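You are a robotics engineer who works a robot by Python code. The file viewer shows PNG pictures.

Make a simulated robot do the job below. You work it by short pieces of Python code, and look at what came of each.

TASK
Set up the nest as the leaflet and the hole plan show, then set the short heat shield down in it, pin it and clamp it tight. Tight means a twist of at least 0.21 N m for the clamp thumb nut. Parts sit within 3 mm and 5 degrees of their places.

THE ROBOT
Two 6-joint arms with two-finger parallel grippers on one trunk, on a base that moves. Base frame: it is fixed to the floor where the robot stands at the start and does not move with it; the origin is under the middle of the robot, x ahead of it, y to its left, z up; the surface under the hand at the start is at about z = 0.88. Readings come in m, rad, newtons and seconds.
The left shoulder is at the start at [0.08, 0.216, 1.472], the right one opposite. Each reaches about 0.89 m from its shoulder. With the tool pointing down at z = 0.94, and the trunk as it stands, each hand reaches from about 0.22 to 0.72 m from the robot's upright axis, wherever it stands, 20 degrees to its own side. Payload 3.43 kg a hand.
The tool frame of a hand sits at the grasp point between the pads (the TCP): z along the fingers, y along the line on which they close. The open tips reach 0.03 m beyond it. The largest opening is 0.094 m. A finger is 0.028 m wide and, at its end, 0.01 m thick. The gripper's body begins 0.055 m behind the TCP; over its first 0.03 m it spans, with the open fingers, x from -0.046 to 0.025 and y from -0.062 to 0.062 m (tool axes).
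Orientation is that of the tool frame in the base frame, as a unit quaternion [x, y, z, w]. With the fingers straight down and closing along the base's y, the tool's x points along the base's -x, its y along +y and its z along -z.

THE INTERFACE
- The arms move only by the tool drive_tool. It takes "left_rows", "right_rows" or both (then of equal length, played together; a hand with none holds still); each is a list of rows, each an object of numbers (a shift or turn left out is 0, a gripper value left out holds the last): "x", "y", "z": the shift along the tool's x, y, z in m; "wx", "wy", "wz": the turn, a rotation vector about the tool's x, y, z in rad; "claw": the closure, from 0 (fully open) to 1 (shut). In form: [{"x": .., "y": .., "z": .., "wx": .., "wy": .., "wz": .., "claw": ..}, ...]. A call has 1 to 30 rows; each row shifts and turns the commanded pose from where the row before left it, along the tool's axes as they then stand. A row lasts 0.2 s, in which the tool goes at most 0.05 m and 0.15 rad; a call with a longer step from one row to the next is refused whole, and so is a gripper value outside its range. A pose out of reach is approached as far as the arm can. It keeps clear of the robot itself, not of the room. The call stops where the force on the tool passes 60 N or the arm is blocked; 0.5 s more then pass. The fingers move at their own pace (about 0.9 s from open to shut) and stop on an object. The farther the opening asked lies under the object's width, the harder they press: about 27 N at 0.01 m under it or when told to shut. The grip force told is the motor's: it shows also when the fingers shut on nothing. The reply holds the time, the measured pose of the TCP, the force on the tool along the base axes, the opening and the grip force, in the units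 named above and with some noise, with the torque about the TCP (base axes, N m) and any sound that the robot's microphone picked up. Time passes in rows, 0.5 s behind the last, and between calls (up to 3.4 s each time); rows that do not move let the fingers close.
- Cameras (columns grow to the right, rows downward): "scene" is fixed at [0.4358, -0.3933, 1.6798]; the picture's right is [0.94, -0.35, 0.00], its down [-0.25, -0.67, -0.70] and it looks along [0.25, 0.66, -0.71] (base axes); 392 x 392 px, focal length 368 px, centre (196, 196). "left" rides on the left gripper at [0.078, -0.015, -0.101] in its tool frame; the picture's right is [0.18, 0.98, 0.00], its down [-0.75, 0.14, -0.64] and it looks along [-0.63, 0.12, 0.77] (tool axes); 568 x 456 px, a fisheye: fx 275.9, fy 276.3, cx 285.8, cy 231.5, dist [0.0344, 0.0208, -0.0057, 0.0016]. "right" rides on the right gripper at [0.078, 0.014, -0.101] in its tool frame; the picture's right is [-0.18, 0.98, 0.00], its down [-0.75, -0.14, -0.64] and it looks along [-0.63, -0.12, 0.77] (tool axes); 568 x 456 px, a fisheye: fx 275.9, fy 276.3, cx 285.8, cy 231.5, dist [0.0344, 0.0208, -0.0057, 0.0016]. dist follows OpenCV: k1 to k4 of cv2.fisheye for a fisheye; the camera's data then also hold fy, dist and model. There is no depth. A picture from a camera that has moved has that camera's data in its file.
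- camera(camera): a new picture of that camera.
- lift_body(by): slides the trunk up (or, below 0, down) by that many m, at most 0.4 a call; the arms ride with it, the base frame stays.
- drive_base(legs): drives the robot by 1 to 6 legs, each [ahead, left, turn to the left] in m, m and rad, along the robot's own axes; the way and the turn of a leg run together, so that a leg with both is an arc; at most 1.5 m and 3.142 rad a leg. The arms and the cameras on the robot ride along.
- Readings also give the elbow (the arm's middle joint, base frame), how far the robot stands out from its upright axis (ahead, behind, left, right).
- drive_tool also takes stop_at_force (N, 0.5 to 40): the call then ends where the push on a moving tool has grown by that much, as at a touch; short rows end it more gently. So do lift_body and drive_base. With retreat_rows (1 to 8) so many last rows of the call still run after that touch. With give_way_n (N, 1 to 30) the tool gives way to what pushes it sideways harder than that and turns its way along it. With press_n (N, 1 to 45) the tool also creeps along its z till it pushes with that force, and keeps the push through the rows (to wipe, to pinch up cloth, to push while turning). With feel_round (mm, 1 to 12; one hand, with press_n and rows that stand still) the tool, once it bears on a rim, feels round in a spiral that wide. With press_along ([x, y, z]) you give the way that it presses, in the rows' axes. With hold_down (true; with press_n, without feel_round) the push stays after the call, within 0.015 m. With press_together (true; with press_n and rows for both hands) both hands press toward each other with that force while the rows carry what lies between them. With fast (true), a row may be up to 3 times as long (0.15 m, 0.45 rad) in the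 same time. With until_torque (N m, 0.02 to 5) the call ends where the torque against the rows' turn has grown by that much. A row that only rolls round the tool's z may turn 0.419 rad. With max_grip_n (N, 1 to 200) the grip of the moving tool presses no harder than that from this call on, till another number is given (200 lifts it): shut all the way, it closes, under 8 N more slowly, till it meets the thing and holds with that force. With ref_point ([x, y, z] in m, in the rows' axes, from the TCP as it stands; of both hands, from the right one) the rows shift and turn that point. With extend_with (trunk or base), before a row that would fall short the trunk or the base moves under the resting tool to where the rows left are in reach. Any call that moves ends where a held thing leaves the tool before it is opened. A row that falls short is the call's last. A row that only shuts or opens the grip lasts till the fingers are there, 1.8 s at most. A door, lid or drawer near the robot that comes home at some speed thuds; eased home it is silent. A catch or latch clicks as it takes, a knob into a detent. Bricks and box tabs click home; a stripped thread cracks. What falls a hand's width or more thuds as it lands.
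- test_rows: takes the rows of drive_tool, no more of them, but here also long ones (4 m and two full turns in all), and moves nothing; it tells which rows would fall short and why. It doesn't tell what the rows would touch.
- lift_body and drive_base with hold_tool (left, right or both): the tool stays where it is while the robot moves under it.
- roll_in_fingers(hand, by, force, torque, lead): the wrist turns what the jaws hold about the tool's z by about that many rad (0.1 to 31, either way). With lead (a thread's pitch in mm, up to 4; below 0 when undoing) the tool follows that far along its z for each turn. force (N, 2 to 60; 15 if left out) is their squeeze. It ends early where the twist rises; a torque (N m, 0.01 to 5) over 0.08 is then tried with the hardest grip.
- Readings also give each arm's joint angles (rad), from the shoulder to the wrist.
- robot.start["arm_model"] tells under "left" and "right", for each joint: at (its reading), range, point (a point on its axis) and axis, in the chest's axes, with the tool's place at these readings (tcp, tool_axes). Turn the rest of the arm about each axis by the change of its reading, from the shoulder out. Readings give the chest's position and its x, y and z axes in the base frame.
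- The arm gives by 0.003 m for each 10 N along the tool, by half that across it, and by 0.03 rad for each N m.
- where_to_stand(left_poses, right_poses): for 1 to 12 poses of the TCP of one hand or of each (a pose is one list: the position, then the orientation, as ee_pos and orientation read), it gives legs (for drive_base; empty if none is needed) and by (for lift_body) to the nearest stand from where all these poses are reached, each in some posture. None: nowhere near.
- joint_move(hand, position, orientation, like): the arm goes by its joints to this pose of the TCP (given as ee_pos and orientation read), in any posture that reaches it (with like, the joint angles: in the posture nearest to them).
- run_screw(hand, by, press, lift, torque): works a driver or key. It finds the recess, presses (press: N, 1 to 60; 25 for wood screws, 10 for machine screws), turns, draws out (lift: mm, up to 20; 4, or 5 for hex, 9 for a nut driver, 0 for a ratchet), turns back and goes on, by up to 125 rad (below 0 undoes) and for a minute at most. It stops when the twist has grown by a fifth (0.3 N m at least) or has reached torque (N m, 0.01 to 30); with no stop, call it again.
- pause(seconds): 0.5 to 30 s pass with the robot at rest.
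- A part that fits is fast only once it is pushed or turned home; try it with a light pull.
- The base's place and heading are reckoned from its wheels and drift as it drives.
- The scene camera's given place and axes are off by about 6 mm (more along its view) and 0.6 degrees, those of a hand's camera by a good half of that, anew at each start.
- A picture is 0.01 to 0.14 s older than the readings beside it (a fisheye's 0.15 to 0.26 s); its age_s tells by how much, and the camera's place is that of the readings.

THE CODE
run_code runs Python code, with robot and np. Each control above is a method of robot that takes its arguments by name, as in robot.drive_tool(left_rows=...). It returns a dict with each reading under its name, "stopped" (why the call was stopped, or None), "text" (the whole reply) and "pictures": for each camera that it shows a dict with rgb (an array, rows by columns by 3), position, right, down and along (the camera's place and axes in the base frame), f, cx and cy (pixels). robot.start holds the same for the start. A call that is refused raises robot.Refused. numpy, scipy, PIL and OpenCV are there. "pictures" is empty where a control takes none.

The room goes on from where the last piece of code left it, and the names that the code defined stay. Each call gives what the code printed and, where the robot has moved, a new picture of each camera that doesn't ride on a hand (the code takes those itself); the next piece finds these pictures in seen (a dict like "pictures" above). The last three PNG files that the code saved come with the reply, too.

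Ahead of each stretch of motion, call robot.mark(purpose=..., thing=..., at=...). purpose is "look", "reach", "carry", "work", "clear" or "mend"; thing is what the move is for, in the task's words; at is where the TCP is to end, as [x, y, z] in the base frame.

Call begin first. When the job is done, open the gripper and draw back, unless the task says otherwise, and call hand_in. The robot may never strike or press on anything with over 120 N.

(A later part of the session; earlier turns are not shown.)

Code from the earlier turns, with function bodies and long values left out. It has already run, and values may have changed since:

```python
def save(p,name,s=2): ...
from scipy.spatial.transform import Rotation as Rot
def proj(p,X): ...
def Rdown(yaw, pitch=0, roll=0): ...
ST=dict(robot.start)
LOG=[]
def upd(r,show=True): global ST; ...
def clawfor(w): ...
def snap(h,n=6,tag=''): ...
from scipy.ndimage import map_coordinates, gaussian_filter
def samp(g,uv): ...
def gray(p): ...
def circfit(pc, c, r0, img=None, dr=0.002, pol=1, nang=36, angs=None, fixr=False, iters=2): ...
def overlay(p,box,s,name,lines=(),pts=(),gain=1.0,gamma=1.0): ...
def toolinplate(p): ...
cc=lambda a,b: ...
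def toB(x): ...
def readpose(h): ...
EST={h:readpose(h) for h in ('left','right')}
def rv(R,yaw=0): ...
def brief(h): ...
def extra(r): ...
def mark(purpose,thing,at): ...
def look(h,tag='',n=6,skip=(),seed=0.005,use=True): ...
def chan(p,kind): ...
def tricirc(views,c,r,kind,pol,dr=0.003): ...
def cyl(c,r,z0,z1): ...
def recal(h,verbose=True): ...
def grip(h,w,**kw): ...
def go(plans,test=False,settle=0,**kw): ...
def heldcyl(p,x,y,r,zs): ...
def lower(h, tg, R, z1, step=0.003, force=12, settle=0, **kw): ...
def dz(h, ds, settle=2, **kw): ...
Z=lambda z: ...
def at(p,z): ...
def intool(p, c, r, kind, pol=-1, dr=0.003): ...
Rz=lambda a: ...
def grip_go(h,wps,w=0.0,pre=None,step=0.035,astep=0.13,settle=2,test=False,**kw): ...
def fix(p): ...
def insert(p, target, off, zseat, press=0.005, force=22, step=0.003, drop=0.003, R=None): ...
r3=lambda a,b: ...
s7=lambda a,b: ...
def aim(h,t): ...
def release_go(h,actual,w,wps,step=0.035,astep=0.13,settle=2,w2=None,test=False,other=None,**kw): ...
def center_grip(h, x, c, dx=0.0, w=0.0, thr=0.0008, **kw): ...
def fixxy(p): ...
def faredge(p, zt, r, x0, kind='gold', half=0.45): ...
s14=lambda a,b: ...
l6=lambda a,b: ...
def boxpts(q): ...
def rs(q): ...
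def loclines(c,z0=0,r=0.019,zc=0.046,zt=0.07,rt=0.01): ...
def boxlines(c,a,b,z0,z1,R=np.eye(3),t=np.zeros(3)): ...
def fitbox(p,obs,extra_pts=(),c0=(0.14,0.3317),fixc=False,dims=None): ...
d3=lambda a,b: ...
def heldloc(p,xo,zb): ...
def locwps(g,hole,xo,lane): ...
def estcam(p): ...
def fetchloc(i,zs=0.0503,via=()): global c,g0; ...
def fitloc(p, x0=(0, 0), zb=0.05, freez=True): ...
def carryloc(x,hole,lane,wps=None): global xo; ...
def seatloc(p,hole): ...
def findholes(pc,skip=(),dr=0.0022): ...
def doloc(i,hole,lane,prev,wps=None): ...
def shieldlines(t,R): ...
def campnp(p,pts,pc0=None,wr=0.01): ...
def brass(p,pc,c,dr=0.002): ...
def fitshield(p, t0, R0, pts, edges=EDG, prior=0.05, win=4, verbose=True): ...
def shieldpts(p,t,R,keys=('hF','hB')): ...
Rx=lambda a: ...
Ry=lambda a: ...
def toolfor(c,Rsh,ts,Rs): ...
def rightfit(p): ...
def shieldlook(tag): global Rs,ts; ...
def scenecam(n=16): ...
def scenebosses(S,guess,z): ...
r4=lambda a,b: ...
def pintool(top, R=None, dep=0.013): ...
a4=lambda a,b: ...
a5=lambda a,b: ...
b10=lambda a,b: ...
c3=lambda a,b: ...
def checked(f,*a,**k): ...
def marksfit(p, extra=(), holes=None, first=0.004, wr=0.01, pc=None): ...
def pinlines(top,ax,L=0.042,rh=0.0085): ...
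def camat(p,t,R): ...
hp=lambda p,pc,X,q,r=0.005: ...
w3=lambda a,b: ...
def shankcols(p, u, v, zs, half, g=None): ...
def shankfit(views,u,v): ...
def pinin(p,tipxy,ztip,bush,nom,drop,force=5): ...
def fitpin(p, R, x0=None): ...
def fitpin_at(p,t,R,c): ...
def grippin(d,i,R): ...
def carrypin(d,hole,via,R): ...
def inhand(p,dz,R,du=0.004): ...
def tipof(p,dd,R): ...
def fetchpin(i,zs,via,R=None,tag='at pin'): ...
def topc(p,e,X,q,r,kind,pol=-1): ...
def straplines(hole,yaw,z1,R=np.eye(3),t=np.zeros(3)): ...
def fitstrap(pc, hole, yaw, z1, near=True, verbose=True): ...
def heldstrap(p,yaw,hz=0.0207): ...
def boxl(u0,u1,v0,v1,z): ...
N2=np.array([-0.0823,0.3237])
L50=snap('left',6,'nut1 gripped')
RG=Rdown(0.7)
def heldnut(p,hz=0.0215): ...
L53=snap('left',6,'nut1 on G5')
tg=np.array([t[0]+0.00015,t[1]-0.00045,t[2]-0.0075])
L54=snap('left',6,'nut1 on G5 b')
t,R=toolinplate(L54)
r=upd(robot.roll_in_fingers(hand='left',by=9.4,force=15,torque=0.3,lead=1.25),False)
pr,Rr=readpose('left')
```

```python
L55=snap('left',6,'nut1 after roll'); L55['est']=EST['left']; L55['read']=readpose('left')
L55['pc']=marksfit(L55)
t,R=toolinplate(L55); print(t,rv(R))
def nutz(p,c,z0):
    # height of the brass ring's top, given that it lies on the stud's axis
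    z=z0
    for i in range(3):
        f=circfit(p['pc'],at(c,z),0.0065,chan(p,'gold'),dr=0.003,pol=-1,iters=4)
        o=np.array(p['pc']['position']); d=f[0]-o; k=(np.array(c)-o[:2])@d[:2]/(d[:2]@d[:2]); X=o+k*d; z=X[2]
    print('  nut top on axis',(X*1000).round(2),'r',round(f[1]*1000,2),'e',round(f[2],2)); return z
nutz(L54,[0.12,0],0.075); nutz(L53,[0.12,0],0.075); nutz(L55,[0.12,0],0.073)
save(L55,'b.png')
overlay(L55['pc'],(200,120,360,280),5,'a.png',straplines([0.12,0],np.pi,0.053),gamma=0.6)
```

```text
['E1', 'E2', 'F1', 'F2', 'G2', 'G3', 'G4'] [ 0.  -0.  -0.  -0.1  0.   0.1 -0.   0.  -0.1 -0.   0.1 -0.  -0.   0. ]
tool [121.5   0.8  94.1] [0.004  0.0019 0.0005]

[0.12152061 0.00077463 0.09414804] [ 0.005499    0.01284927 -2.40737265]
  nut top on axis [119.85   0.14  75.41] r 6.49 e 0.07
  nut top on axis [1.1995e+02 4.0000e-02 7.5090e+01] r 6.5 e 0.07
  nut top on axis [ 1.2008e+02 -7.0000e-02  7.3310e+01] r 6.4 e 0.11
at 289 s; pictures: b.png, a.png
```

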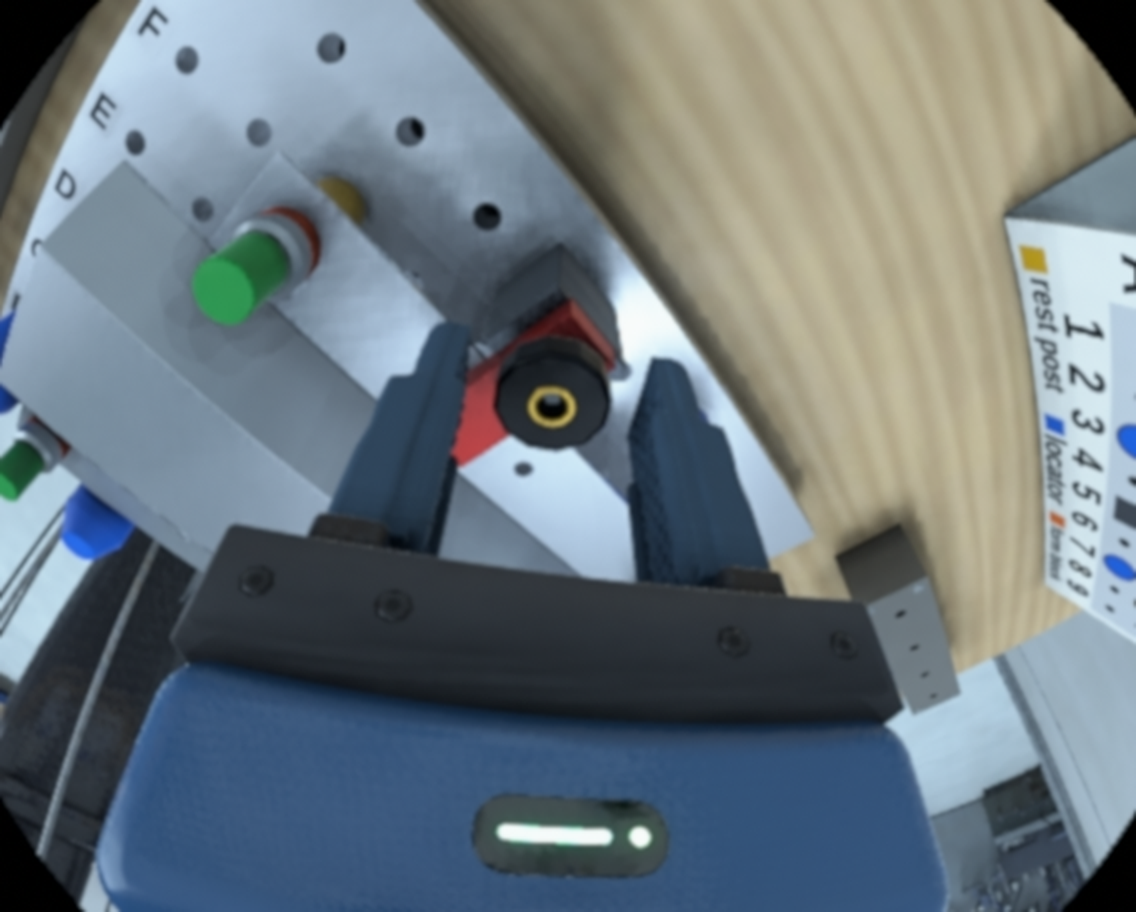

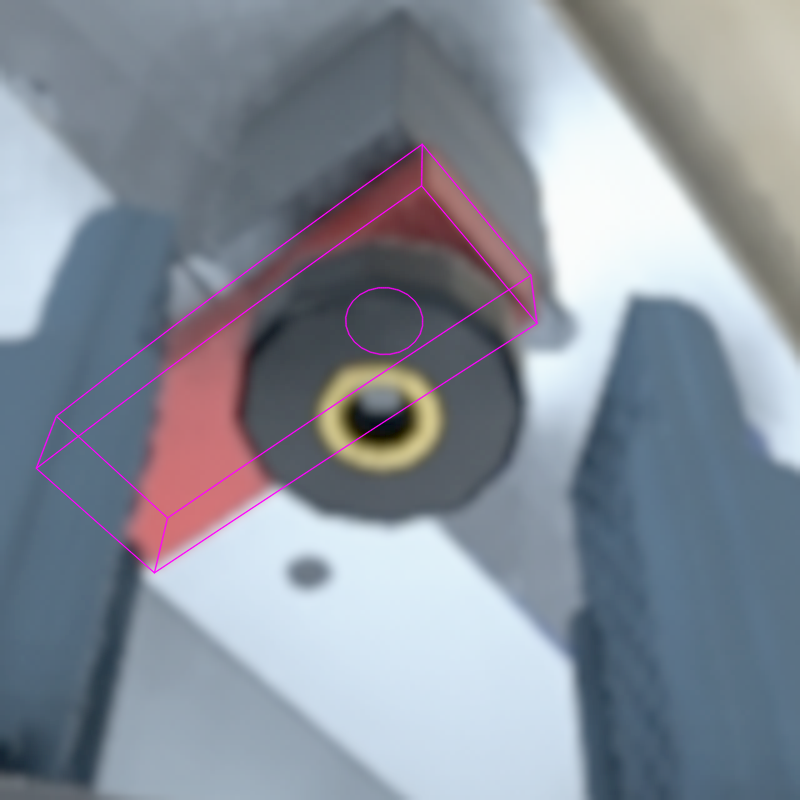

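```python
off=L55['read'][0]-t
mark('work','clamp thumb nut',[0.12,0,0.0895])
r=upd(robot.roll_in_fingers(hand='left',by=28,force=15,torque=0.3,lead=1.25),False); print(r['text'])
pr,Rr=readpose('left'); print(pr,rv(Rr))
EST['left']=(np.array([0.1205,0.0003,pr[2]]),Rr)
L56=snap('left',6,'nut1 after roll2'); L56['est']=EST['left']; L56['read']=readpose('left')
L56['pc']=marksfit(L56)
t,R=toolinplate(L56); print(t,rv(R))
nutz(L56,[0.12,0],0.069)
save(L56,'b.png')
overlay(L56['pc'],(200,120,360,280),5,'a.png',straplines([0.12,0],np.pi,0.053),gamma=0.6)
```

```text
clock: 347.6
left_ee_pos: [0.7296, 0.4531, 0.9989]
left_orientation: [0.978, 0.208, 0.006, 0.0]
left_contact_force: [-0.1, 0.6, 0.1]
left_mean force: [0.32, -0.27, -0.46]
left_wrist_torque: [-0.02, 0.02, 0.04]
left_grip_width: 0.0476
left_grasp_force: 0.1
left_joint angles: [-0.428, 0.433, 0.0, 1.29, -0.005, -1.712, -2.506]
left_elbow: [0.414, 0.5216, 1.1941]
right_ee_pos: [0.6194, -0.003, 1.0211]
right_orientation: [-0.061, 0.998, 0.002, 0.019]
right_contact_force: [-0.5, 0.9, 0.1]
right_mean force: [-0.07, 0.2, 0.0]
right_wrist_torque: [-0.01, -0.01, -0.01]
right_grip_width: 0.0597
right_grasp_force: 0.1
right_joint angles: [0.675, -0.066, 0.0, 2.021, 0.026, -1.923, -0.576]
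right_elbow: [0.338, 0.1334, 1.1449]
trunk travel left (down, up): [-0.838, 0.002]
robot x, y, heading: [0.1964, 0.3333, 0.216]
stands out: [0.641, 0.351, 0.372, 0.47]
chest position: [0.2007, 0.3335, 1.5061]
chest axes: [[0.9774, 0.2115, -0.0002], [-0.2115, 0.9774, 0.0001], [0.0002, 0.0, 1.0]]
fingers rolled: 16.232
strokes: 6
[ 1.18098096e-01 -9.81857313e-05  9.09000000e-02] [ 1.76167119e-02 -1.90112547e-03 -2.93742972e+00]
['E1', 'F1', 'F2', 'G1', 'G2', 'G3', 'G4', 'G9'] [ 0.1  0.1 -0.  -0.1  0.1  0.  -0.  -0.   0.  -0.1 -0.   0.1 -0.  -0.1
 -0.   0. ]
tool [120.6   0.9  90.8] [0.0024 0.0006 0.0042]

[0.12056036 0.00089502 0.09080136] [ 1.71473624e-02  1.72874961e-03 -2.93327862e+00]
  nut top on axis [1.1998e+02 4.0000e-02 7.0340e+01] r 6.43 e 0.12
at 348 s; pictures: scene, b.png, a.png
```

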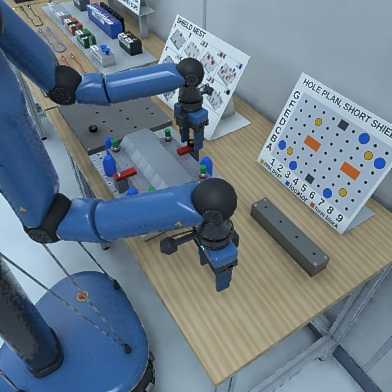

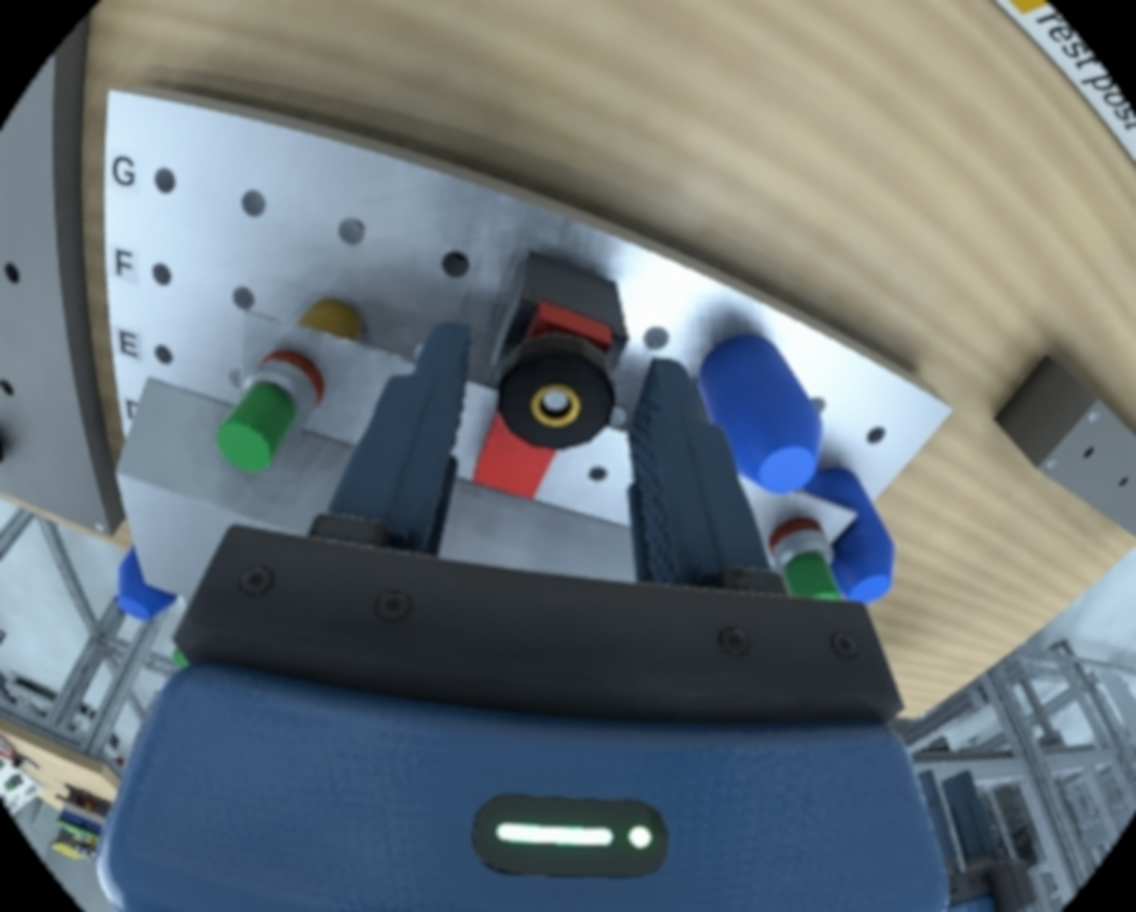

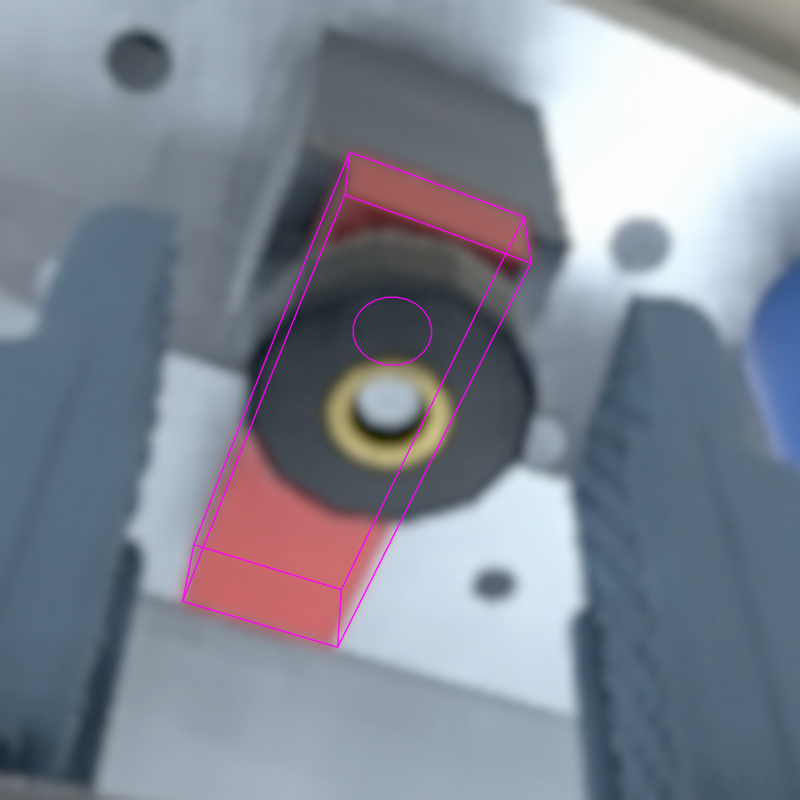

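```python
print({k:v for k,v in r.items() if k not in('text','pictures') and not k.startswith('right')})
print(repr(r['text'][-400:]))
print(LOG[-2].get('stopped'), [k for k in LOG[-2]])
```

```text
{'stopped': None, 'clock': 347.6, 'left_ee_pos': [0.7296, 0.4531, 0.9989], 'left_orientation': [0.978, 0.208, 0.006, 0.0], 'left_contact_force': [-0.1, 0.6, 0.1], 'left_mean force': [0.32, -0.27, -0.46], 'left_wrist_torque': [-0.02, 0.02, 0.04], 'left_grip_width': 0.0476, 'left_grasp_force': 0.1, 'left_joint angles': [-0.428, 0.433, 0.0, 1.29, -0.005, -1.712, -2.506], 'left_elbow': [0.414, 0.5216, 1.1941], 'trunk travel left (down, up)': [-0.838, 0.002], 'robot x, y, heading': [0.1964, 0.3333, 0.216], 'stands out': [0.641, 0.351, 0.372, 0.47], 'chest position': [0.2007, 0.3335, 1.5061], 'chest axes': [[0.9774, 0.2115, -0.0002], [-0.2115, 0.9774, 0.0001], [0.0002, 0.0, 1.0]], 'fingers rolled': 16.232, 'strokes': 6}
'right_joint angles: [0.675, -0.066, 0.0, 2.021, 0.026, -1.923, -0.576]\nright_elbow: [0.338, 0.1334, 1.1449]\ntrunk travel left (down, up): [-0.838, 0.002]\nrobot x, y, heading: [0.1964, 0.3333, 0.216]\nstands out: [0.641, 0.351, 0.372, 0.47]\nchest position: [0.2007, 0.3335, 1.5061]\nchest axes: [[0.9774, 0.2115, -0.0002], [-0.2115, 0.9774, 0.0001], [0.0002, 0.0, 1.0]]\nfingers rolled: 16.232\nstrokes: 6'
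None ['stopped', 'text', 'clock', 'left_ee_pos', 'left_orientation', 'left_contact_force', 'left_mean force', 'left_wrist_torque', 'left_grip_width', 'left_grasp_force', 'left_joint angles', 'left_elbow', 'right_ee_pos', 'right_orientation', 'right_contact_force', 'right_mean force', 'right_wrist_torque', 'right_grip_width', 'right_grasp_force', 'right_joint angles', 'right_elbow', 'trunk travel left (down, up)', 'robot x, y, heading', 'stands out', 'chest position', 'chest axes', 'fingers rolled', 'strokes']
at 348 s; pictures: none, as the robot has not moved
```

```python
mark('work','clamp thumb nut',[0.12,0,0.0895])
r=upd(robot.roll_in_fingers(hand='left',by=14,force=15,torque=0.3,lead=1.25),False); print(r['stopped'],'|',r['text'].split('chest axes')[1]); brief('left')
pr,Rr=readpose('left'); print(pr,rv(Rr))
EST['left']=(np.array([0.1205,0.0003,pr[2]]),Rr)
L57=snap('left',6,'nut1 after roll3'); L57['est']=EST['left']; L57['read']=readpose('left')
L57['pc']=marksfit(L57)
t,R=toolinplate(L57); print(t,rv(R))
nutz(L57,[0.12,0],0.069)
save(L57,'b.png')
overlay(L57['pc'],(200,120,360,280),5,'a.png',straplines([0.12,0],np.pi,0.053),gamma=0.6)
```

```text
None | : [[0.9774, 0.2115, -0.0003], [-0.2115, 0.9774, 0.0001], [0.0003, 0.0, 1.0]]
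fingers rolled: 9.599
strokes: 7
left read [117.5  -1.2  88. ] rot [ 7.00e-03  2.00e-03 -2.07e+00] | -est [-3.  -1.5 -2.9] F [-0.4 -0.2 -0.6] T [0.01 0.02 0.  ] w 0.0475 g 0.1 chest 1.5061 t 409.1 stop None
[ 0.11745129 -0.00118522  0.088     ] [ 7.43809321e-03  1.61845587e-03 -2.06958238e+00]
['E2', 'F2', 'G3', 'G4'] [-0.1  0.1  0.1 -0.   0.1 -0.1 -0.1  0. ]
tool [122.3   0.6  87.2] [0.002  0.0203 0.0035]

[0.12230426 0.00059181 0.08718065] [-0.01231214  0.0162111  -2.06612216]
  nut top on axis [121.23  -0.51  69.16] r 6.46 e 0.15
at 409 s; pictures: scene, b.png, a.png
```

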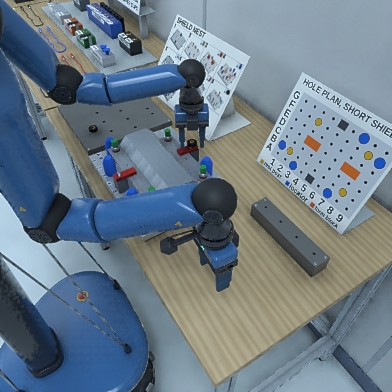

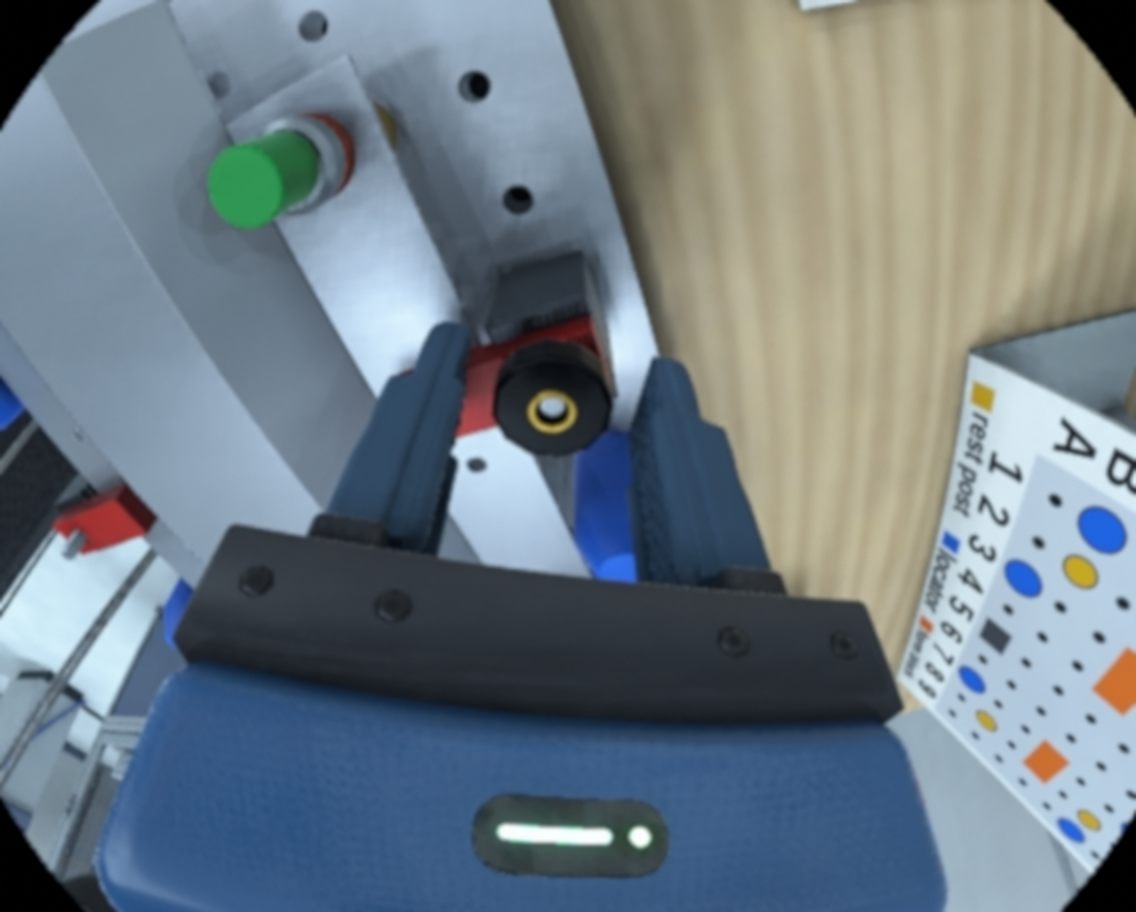

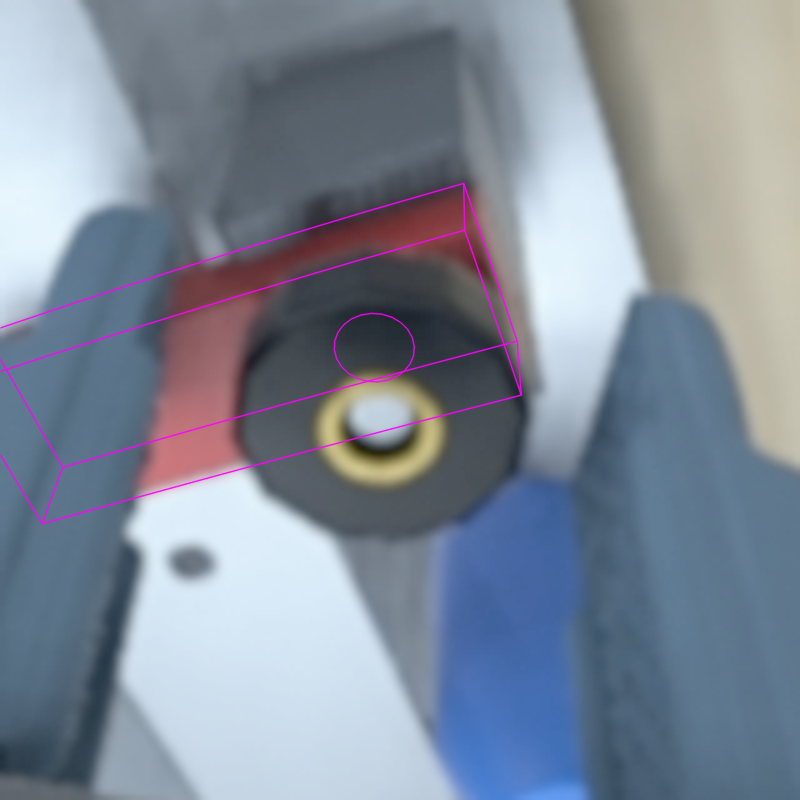

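```python
print(r['text'][:420])
mark('work','clamp thumb nut',[0.12,0,0.090])
r=upd(robot.drive_tool(left_rows=[dict(x=-0.0014,y=-0.0005,z=-0.0022),dict(claw=1.0),dict(x=0.0),dict(x=0.0)]),False); extra(r); brief('left')
r=upd(robot.drive_tool(left_rows=[dict(wz=0.012) for i in range(28)]+[dict(x=0.0),dict(x=0.0)],until_torque=0.27),False); extra(r); brief('left')
print([l for l in r['text'].split('\n') if l.startswith('left') or 'stop' in l or 'sound' in l])
```

```text
clock: 409.1
left_ee_pos: [0.7292, 0.4519, 0.996]
left_orientation: [0.8, 0.6, 0.003, -0.001]
left_contact_force: [-0.3, -0.3, -0.6]
left_mean force: [-0.04, -0.07, 0.03]
left_wrist_torque: [0.01, 0.02, 0.0]
left_grip_width: 0.0475
left_grasp_force: 0.1
left_joint angles: [-0.429, 0.442, 0.0, 1.267, -0.005, -1.705, -1.639]
left_elbow: [0.4183, 0.5217, 1.193]
right_ee_pos: [0.6194, -0.003, 1.0211]
right_orientation: [
left read [118.5  -2.5  91.3] rot [ 7.00e-03 -1.00e-03 -2.07e+00] | -est [-2.  -2.8  3.3] F [ 1.7 -2.1 -0.2] T [0.11 0.13 0.02] w 0.0299 g 27.4 chest 1.5055 t 410.4 stop None
['stopped in row 3 (left hand): the torque grew by the amount asked; the commanded pose is now the measured one']
left read [118.5  -2.4  91.3] rot [ 0.007 -0.006 -2.075] | -est [-2.  -2.7  3.3] F [-0.3 -0.6  1.5] T [0.15 0.28 0.02] w 0.03 g 26.6 chest 1.5063 t 411.3 stop stopped in row 3 (left hand): the torque grew by the amount asked; the commanded pose is now the measured one
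['left_ee_pos: [0.7305, 0.4509, 0.9993]', 'left_orientation: [0.802, 0.598, 0.003, 0.002]', 'left_contact_force: [-0.2, -0.7, 1.5]', 'left_wrist_torque: [0.09, 0.31, 0.02]', 'left_grip_width: 0.03', 'left_grasp_force: 26.6', 'left_joint angles: [-0.431, 0.438, 0.0, 1.278, -0.003, -1.71, -1.641]', 'left_elbow: [0.4174, 0.5203, 1.1954]', "left joints allow a turn about the tool's z of: [1.222, -4.538]", 'stopped in row 3 (left hand): the torque grew by the amount asked; the commanded pose is now the measured one']
at 411 s; pictures: scene
```

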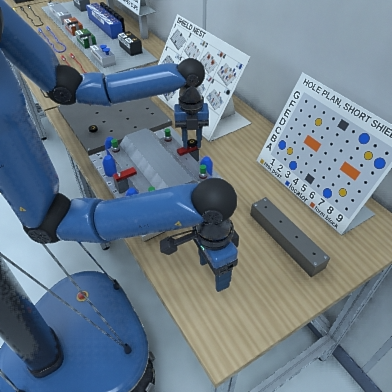

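```python
f=circfit(L50['pc'],at(N2,0.004),0.0065,chan(L50,'gold'),dr=0.003,pol=-1,iters=4); print(f); N2=f[0][:2].copy()
pr,Rr=readpose('left')
EST['left']=(np.array([0.1200,-0.0012,0.091]),Rr)
RN=Rdown(-0.45)
hv=at(N2,0.056)
wps=[(np.array([0.119,0.0,0.122]),Rdown(-2.03)),(np.array([0.075,0.075,0.13]),Rdown(-1.6)),(np.array([-0.02,0.22,0.12]),Rdown(-0.9)),(np.array([-0.074,0.312,0.085]),Rdown(-0.5)),(hv,RN)]
mark('reach','clamp thumb nut',at(N2,0.0255))
r=checked(release_go,'left',0.091,0.046,wps,step=0.04)
L58=snap('left',6,'nut2 hover'); L58['est']=EST['left']; L58['read']=readpose('left')
L58['pc']=marksfit(L58)
t,R=toolinplate(L58); print(t,rv(R))
def ribs(P,c):
    f=circfit(P['pc'],at(c,0.004),0.0065,chan(P,'gold'),dr=0.003,pol=-1,iters=4); c=f[0]; print(f)
    an=np.linspace(0,2*np.pi,144,endpoint=False); rr=np.linspace(0.011,0.019,65); g=gray(P['pc'])
    D=np.stack([np.cos(an),np.sin(an),0*an],1); I=samp(g,proj(P['pc'],(c+D[:,None]*rr[None,:,None]).reshape(-1,3))).reshape(144,-1)
    G=np.gradient(gaussian_filter(I,(0,2)),axis=1); w=np.clip(G-0.6*G.max(1)[:,None],0,None); re=(w*rr).sum(1)/w.sum(1)
    sel=D[:,:2]@(c[:2]-np.array(P['pc']['position'])[:2])>0
    A=np.c_[np.ones(sel.sum()),np.cos(an[sel]),np.sin(an[sel]),np.cos(12*an[sel]),np.sin(12*an[sel])]; x=np.linalg.lstsq(A,re[sel],rcond=None)[0]; pk=np.arctan2(x[4],x[3])/12; print((x*1000).round(2),'peak at',pk); return c[:2],pk
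N2,pk=ribs(L58,N2)
save(L58,'b.png')
overlay(L58['pc'],(225,115,335,225),7,'a.png',cyl(N2,0.014,-0.012,0.004),gamma=0.5)
```

```text
(array([-0.08211319,  0.32395916,  0.004     ]), np.float64(0.006589228438152946), 0.10389266611066679, 5.315486155059196)
left read [-87.1 323.2  55.6] rot [-0.002  0.002 -0.448] | -est [-5.  -0.7 -0.4] F [ 0.2 -0.2  0.2] T [-0.04  0.01  0.  ] w 0.0463 g 0.0 chest 1.5063 t 415.5 stop None
['A1', 'A2', 't3', 't4', 't5', 't7', 't8'] [-0.1  0.1  0.1  0.2 -0.3  0.3 -0.2  0.3  0.1 -0.3  0.1 -0.3  0.2 -0.2]
tool [-84.7 325.6  54.9] [-0.0093 -0.0008  0.0074]

[-0.08473342  0.3256115   0.05493263] [-0.00898663 -0.00290205 -0.44255607]
(array([-0.08210854,  0.32386961,  0.004     ]), np.float64(0.006566071082693125), 0.09433266497617293, 5.457915972345399)
[15.15 -0.68  0.1   0.19  0.06] peak at 0.02616085155790575
at 415 s; pictures: scene, b.png, a.png
```

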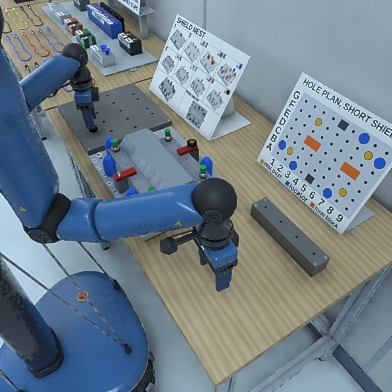

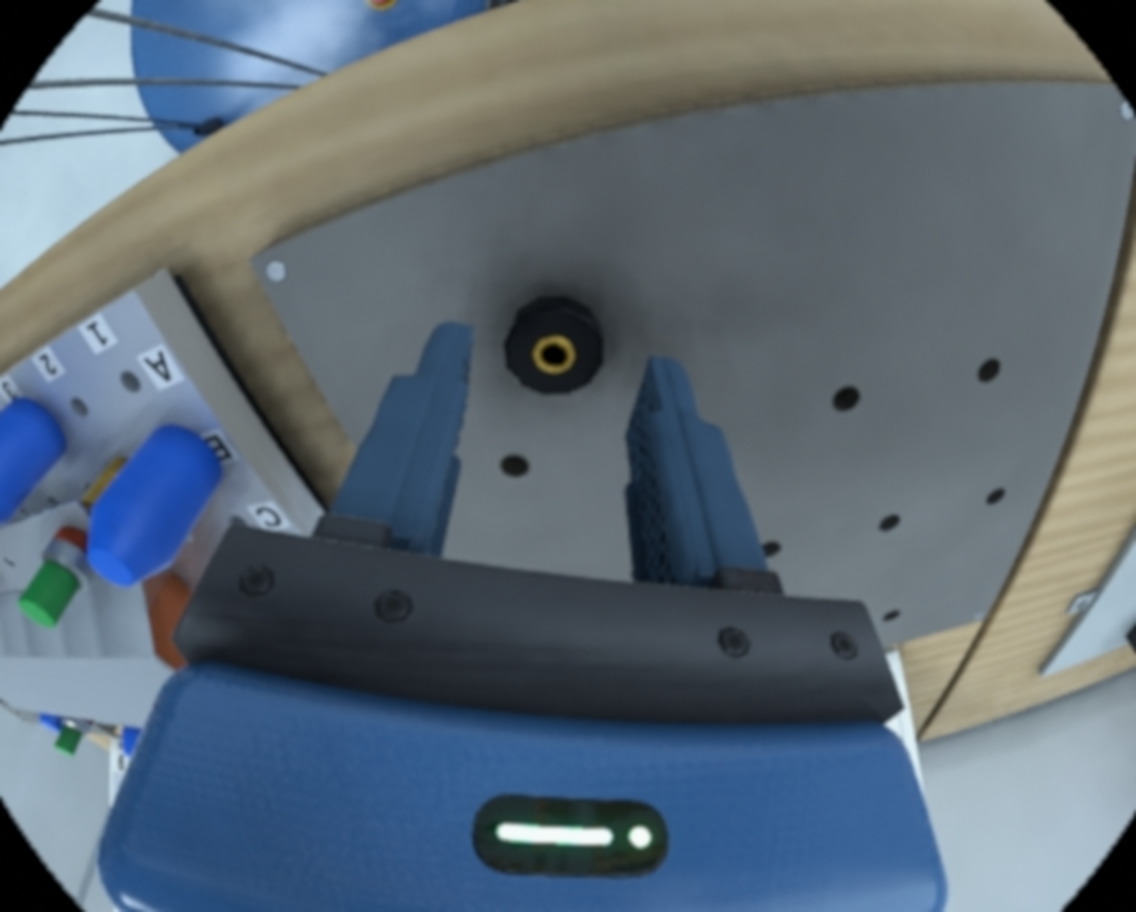

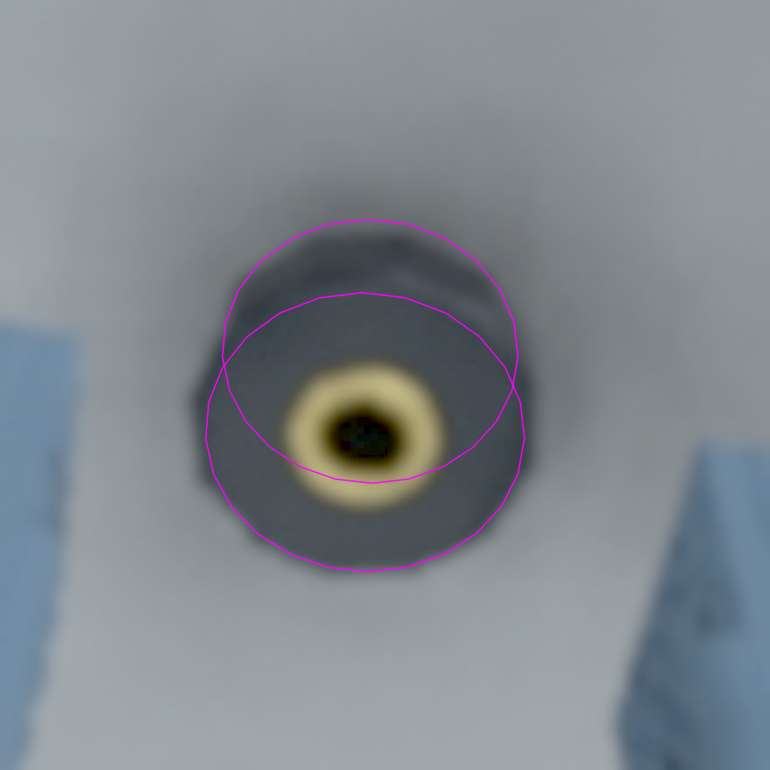

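```python
EST['left']=(t.copy(),RN)
RN2=Rdown(-0.245)
tg=at(N2,0.0255)-RN2@np.array([-0.0006,0.0002,0])
r=go({'left':dict(wps=[(np.array([tg[0],tg[1],0.04]),Rdown(-0.29)),(tg,RN2)],step=0.016,claw=clawfor(0.042))},settle=2)
L59=snap('left',6,'nut2 down'); L59['est']=EST['left']; L59['read']=readpose('left')
L59['pc']=marksfit(L59)
t,R=toolinplate(L59); print(t,rv(R))
f=circfit(L59['pc'],at(N2,0.004),0.0064,chan(L59,'gold'),dr=0.003,pol=-1,iters=4); x=R.T@(f[0]-t); print(f,x)
overlay(L59['pc'],(180,110,400,330),3,'a.png',cyl(f[0][:2],0.014,-0.012,0.004),gamma=0.6)
```

```text
left read [-84.7 320.3  26.9] rot [ 0.     0.004 -0.241] | -est [-2.  -3.5  1.4] F [-0.1  0.2  0.1] T [0.01 0.02 0.06] w 0.0421 g 0.0 chest 1.5062 t 416.7 stop None
['A1', 't4', 't7', 't8'] [ 0.   0.1 -0.3  0.2  0.  -0.2  0.2 -0.1]
tool [-82.6 323.6  26.3] [-0.0063 -0.0023  0.005 ]

[-0.08263879  0.32361202  0.02634265] [-0.00595322 -0.00302042 -0.24003692]
(array([-0.08221467,  0.32399947,  0.004     ]), np.float64(0.00652580076567987), 0.12181304793175915, 5.690529043797911) [-0.00023712  0.00060084  0.0223407 ]
at 417 s; pictures: scene, a.png
```

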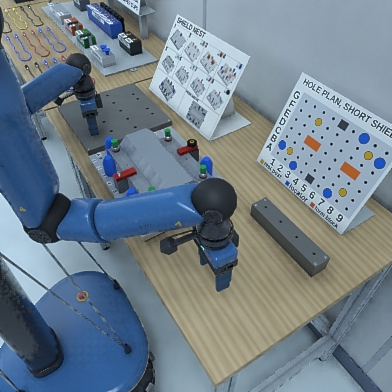

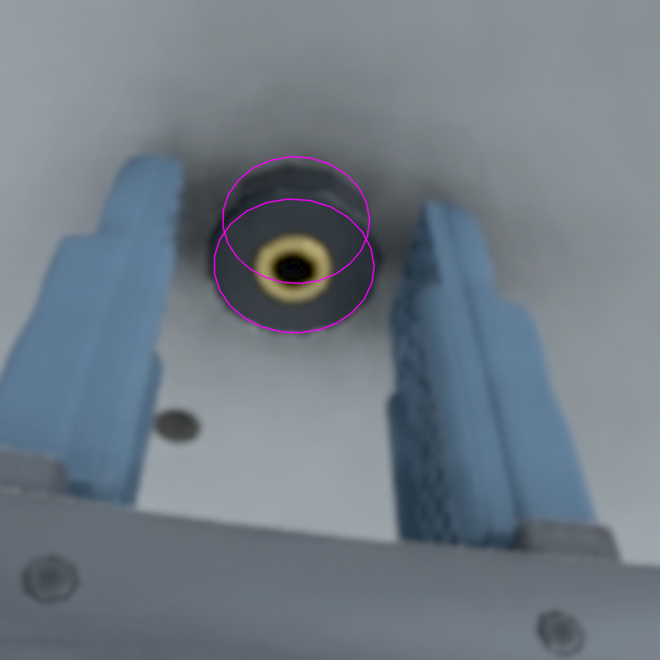

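```python
r=grip('left',0.0)
EST['left']=(t.copy(),RN2)
assert 0.027<ST['left_grip_width']<0.033
RA=Rdown(0.7)
hv=np.array([-0.12,0.0,0.110])
wps=[(np.array([-0.083,0.32,0.055]),RN2),(np.array([-0.086,0.24,0.108]),Rdown(0.0)),(np.array([-0.095,0.13,0.124]),Rdown(0.35)),(np.array([-0.116,0.02,0.121]),Rdown(0.68)),(hv,RA)]
mark('carry','clamp thumb nut',[-0.12,0,0.0975])
r=checked(go,{'left':dict(wps=wps,step=0.04)},settle=2)
L60=snap('left',6,'nut2 hover A5'); L60['est']=EST['left']; L60['read']=readpose('left')
L60['pc']=marksfit(L60)
t,R=toolinplate(L60); print(t,rv(R))
b=heldnut(L60,0.0223)
save(L60,'b.png')
print([l for l in r['text'].split('\n') if 'allow' in l])
overlay(L60['pc'],(180,90,400,310),4,'a.png',cyl([-0.12,0],0.004,0.053,0.0646)+straplines([-0.12,0],0,0.053),gamma=0.6)
```

```text
left read [-84.5 320.2  27.3] rot [ 0.     0.004 -0.241] | -est [-1.8 -3.6  1.8] F [-0.2  0.1 -0.7] T [ 0.02  0.01 -0.01] w 0.0301 g 26.8 chest 1.5062 t 417.9 stop None
left read [-120.    -4.2  110.3] rot [0.004 0.002 0.702] | -est [ 0.  -4.2  0.3] F [-0.4  0.1 -0.3] T [0.03 0.03 0.  ] w 0.0301 g 27.1 chest 1.5062 t 420.7 stop None
['A1', 'A6', 'A8', 'B9'] [ 0. -0. -0. -0.  0.  0. -0. -0.]
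tool [-119.7   -2.8  109.8] [ 0.0069 -0.0006  0.0056]

[-0.11974466 -0.00280091  0.10982886] [ 0.00637558 -0.00299194  0.70555711]
  nut top [-119.21   -2.05   87.53] r 6.55 e 0.1 in tool [-0.78  0.12 22.3 ] bottom [-119.2    -1.94   71.53]
["left joints allow a turn about the tool's z of: [4.363, -1.396]"]
at 421 s; pictures: scene, b.png, a.png
```

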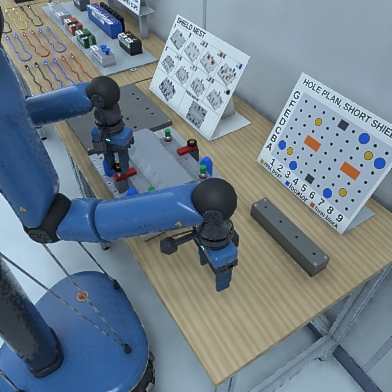

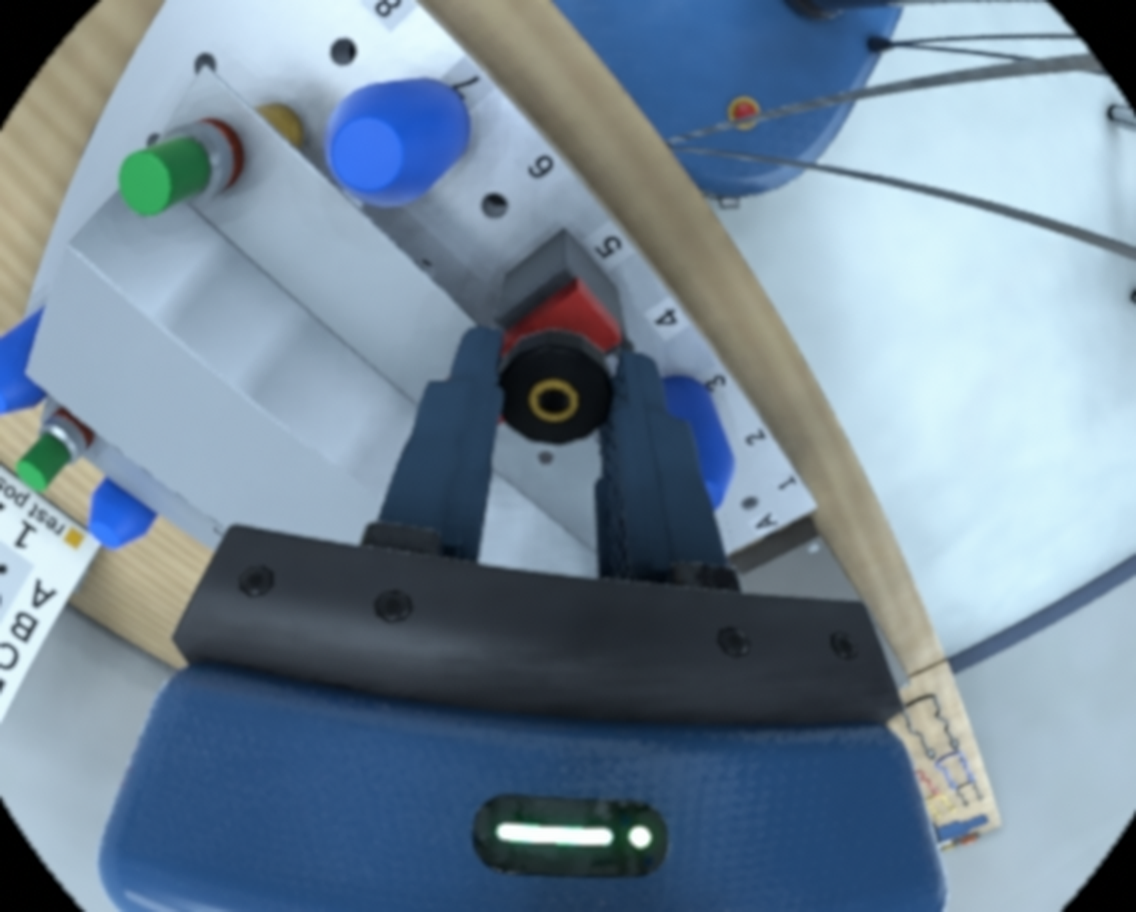

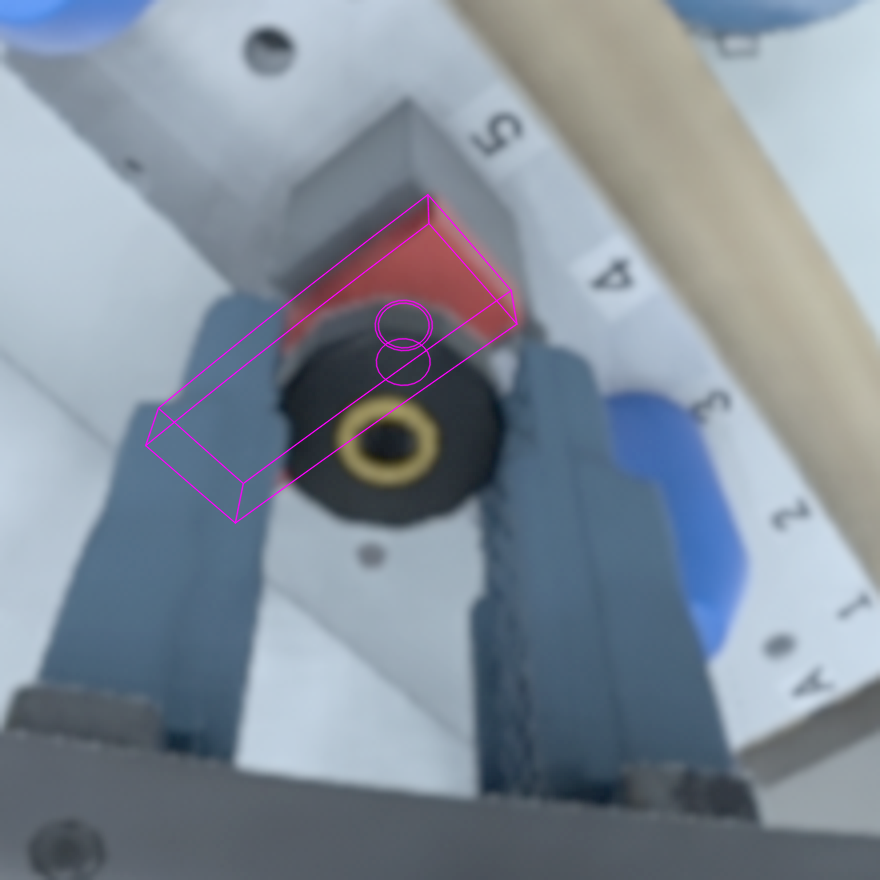

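```python
b=heldnut(L60,0.0219)
Ract=Rot.from_rotvec([0.004,0.0,0]).as_matrix()@RA
EST['left']=(t.copy(),Ract)
tg=np.array([t[0]+(-0.12-b[0]),t[1]-b[1]+0.0001,0.1055])
r=go({'left':dict(wps=[(tg,RA)])},settle=2)
L61=snap('left',6,'nut2 hover2 A5'); L61['est']=EST['left']; L61['read']=readpose('left')
L61['pc']=marksfit(L61)
t,R=toolinplate(L61); print(t,rv(R))
b=heldnut(L61,0.0219)
```

```text
nut top [-119.39   -2.25   87.93] r 6.53 e 0.1 in tool [-0.52  0.08 21.9 ] bottom [-119.38   -2.14   71.93]
left read [-120.3   -2.1  105.4] rot [-0.003 -0.006  0.703] | -est [ 0.  -1.5 -0.1] F [ 0.3 -0.1  0.6] T [-0.01 -0.03 -0.02] w 0.0301 g 26.9 chest 1.5062 t 421.3 stop None
['A1', 'A6', 'A8'] [-0.   0.   0.1 -0.1 -0.1  0.1]
tool [-120.4   -0.5  105. ] [-0.001   0.      0.0049]

[-0.12039371 -0.00045378  0.10496984] [-9.11898524e-04  3.33498359e-04  7.04916642e-01]
  nut top [-1.2006e+02 -7.0000e-02  8.3070e+01] r 6.53 e 0.1 in tool [-0.51  0.09 21.9 ] bottom [-1.2006e+02 -9.0000e-02  6.7070e+01]
at 421 s; pictures: scene
```

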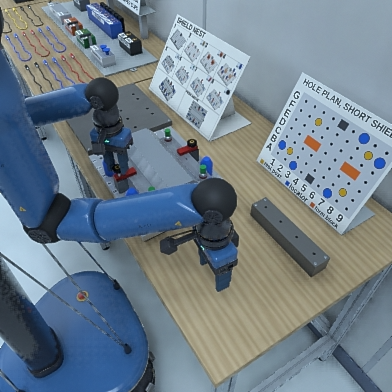

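```python
EST['left']=(t.copy(),RA)
tg=np.array([t[0],t[1],0.093])
r=lower('left',tg,RA,t[2]-0.0012,step=0.0012,force=4.5,settle=2)
L62=snap('left',6,'nut2 on A5'); L62['est']=EST['left']; L62['read']=readpose('left')
L62['pc']=marksfit(L62)
t,R=toolinplate(L62); print(t,rv(R))
b=heldnut(L62,0.0219); nutz(L62,[-0.12,0],0.075)
overlay(L62['pc'],(200,120,360,280),5,'a.png',[],gamma=0.6)
```

```text
["stopped in row 9 (left hand): the force on the tool changed by as much as was asked; the commanded pose now lies on the row's line, as far along as the tool got"]
left read [-120.8   -2.1   97.4] rot [-0.003 -0.006  0.703] | -est [-0.4 -1.6  4.4] F [0.7 0.8 0.8] T [-0.05 -0.02  0.03] w 0.0301 g 27.1 chest 1.5062 t 423.7 stop stopped in row 9 (left hand): the force on the tool changed by as much as was asked; the commanded pose now lies on the row's line, as far along as the tool got
['A1', 'A6', 'A8'] [-0.   0.   0.1 -0.1 -0.   0. ]
tool [-119.7   -0.3   96.8] [-0.0016  0.      0.0051]

[-0.11965437 -0.00029512  0.0967969 ] [-1.57153427e-03  5.75039537e-04  7.05117568e-01]
  nut top [-1.1934e+02  7.0000e-02  7.4900e+01] r 6.5 e 0.09 in tool [-0.5  0.1 21.9] bottom [-1.1934e+02  4.0000e-02  5.8900e+01]
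  nut top on axis [-119.67   -0.3    75.64] r 6.46 e 0.09
at 424 s; pictures: scene, a.png
```

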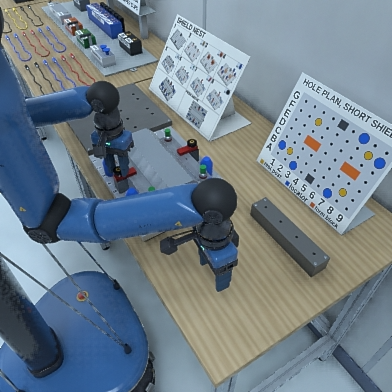

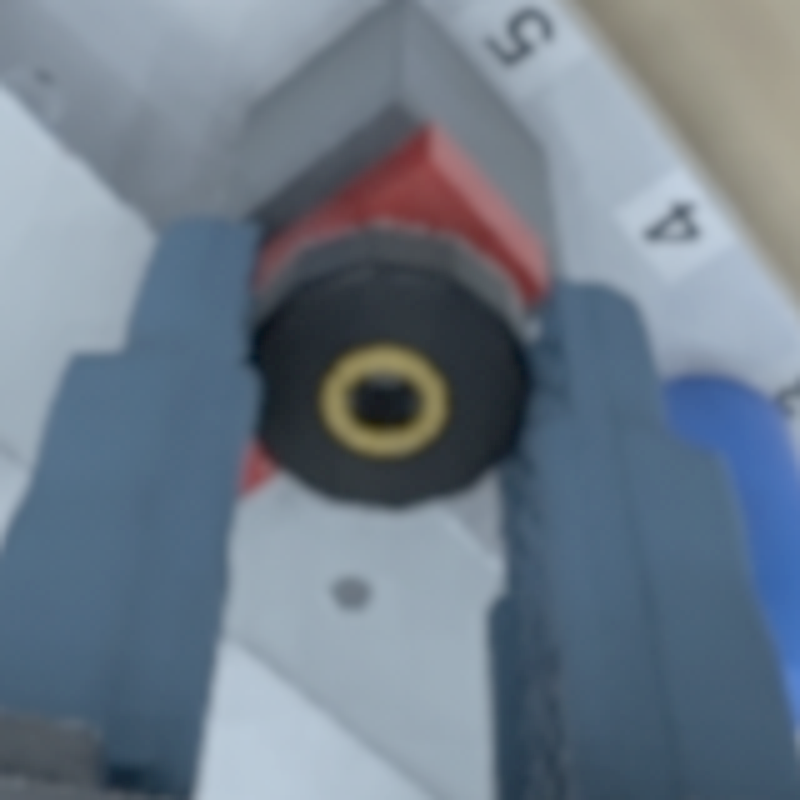

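```python
mark('work','clamp thumb nut',[-0.12,0,0.0932])
r=upd(robot.roll_in_fingers(hand='left',by=18.6,force=15,torque=0.3,lead=1.2),False); print(r['stopped'],'|',r['text'].split('chest axes')[1]); brief('left')
pr,Rr=readpose('left')
EST['left']=(np.array([-0.12,0.0,pr[2]]),Rr)
L63=snap('left',6,'nut2 after roll'); L63['est']=EST['left']; L63['read']=readpose('left')
L63['pc']=marksfit(L63)
t,R=toolinplate(L63); print(t,rv(R))
zn=nutz(L63,[-0.12,0],0.0715); print('nut in tool',R.T@(np.array([-0.12,0,zn])-t))
save(L63,'b.png')
overlay(L63['pc'],(200,120,360,280),5,'a.png',straplines([-0.12,0],0,0.053),gamma=0.6)
```

```text
None | : [[0.9774, 0.2115, -0.0001], [-0.2115, 0.9774, 0.0001], [0.0002, 0.0, 1.0]]
fingers rolled: 18.605
strokes: 7
left read [-121.4   -2.7   93.3] rot [-0.019  0.009 -2.19 ] | -est [-1.  -2.2 -4.1] F [0.1 0.9 0.3] T [0.   0.   0.04] w 0.0476 g 0.1 chest 1.5062 t 484.0 stop None
['A4'] [0. 0.]
tool [-118.9    1.3   92.9] [ 0. -0. -0.]

[-0.11891693  0.00126653  0.09287366] [-0.01879411  0.00945876 -2.18995   ]
  nut top on axis [-120.34    0.19   71.15] r 6.44 e 0.13
nut in tool [-0.00144171  0.00015328  0.02173572]
at 484 s; pictures: scene, b.png, a.png
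```

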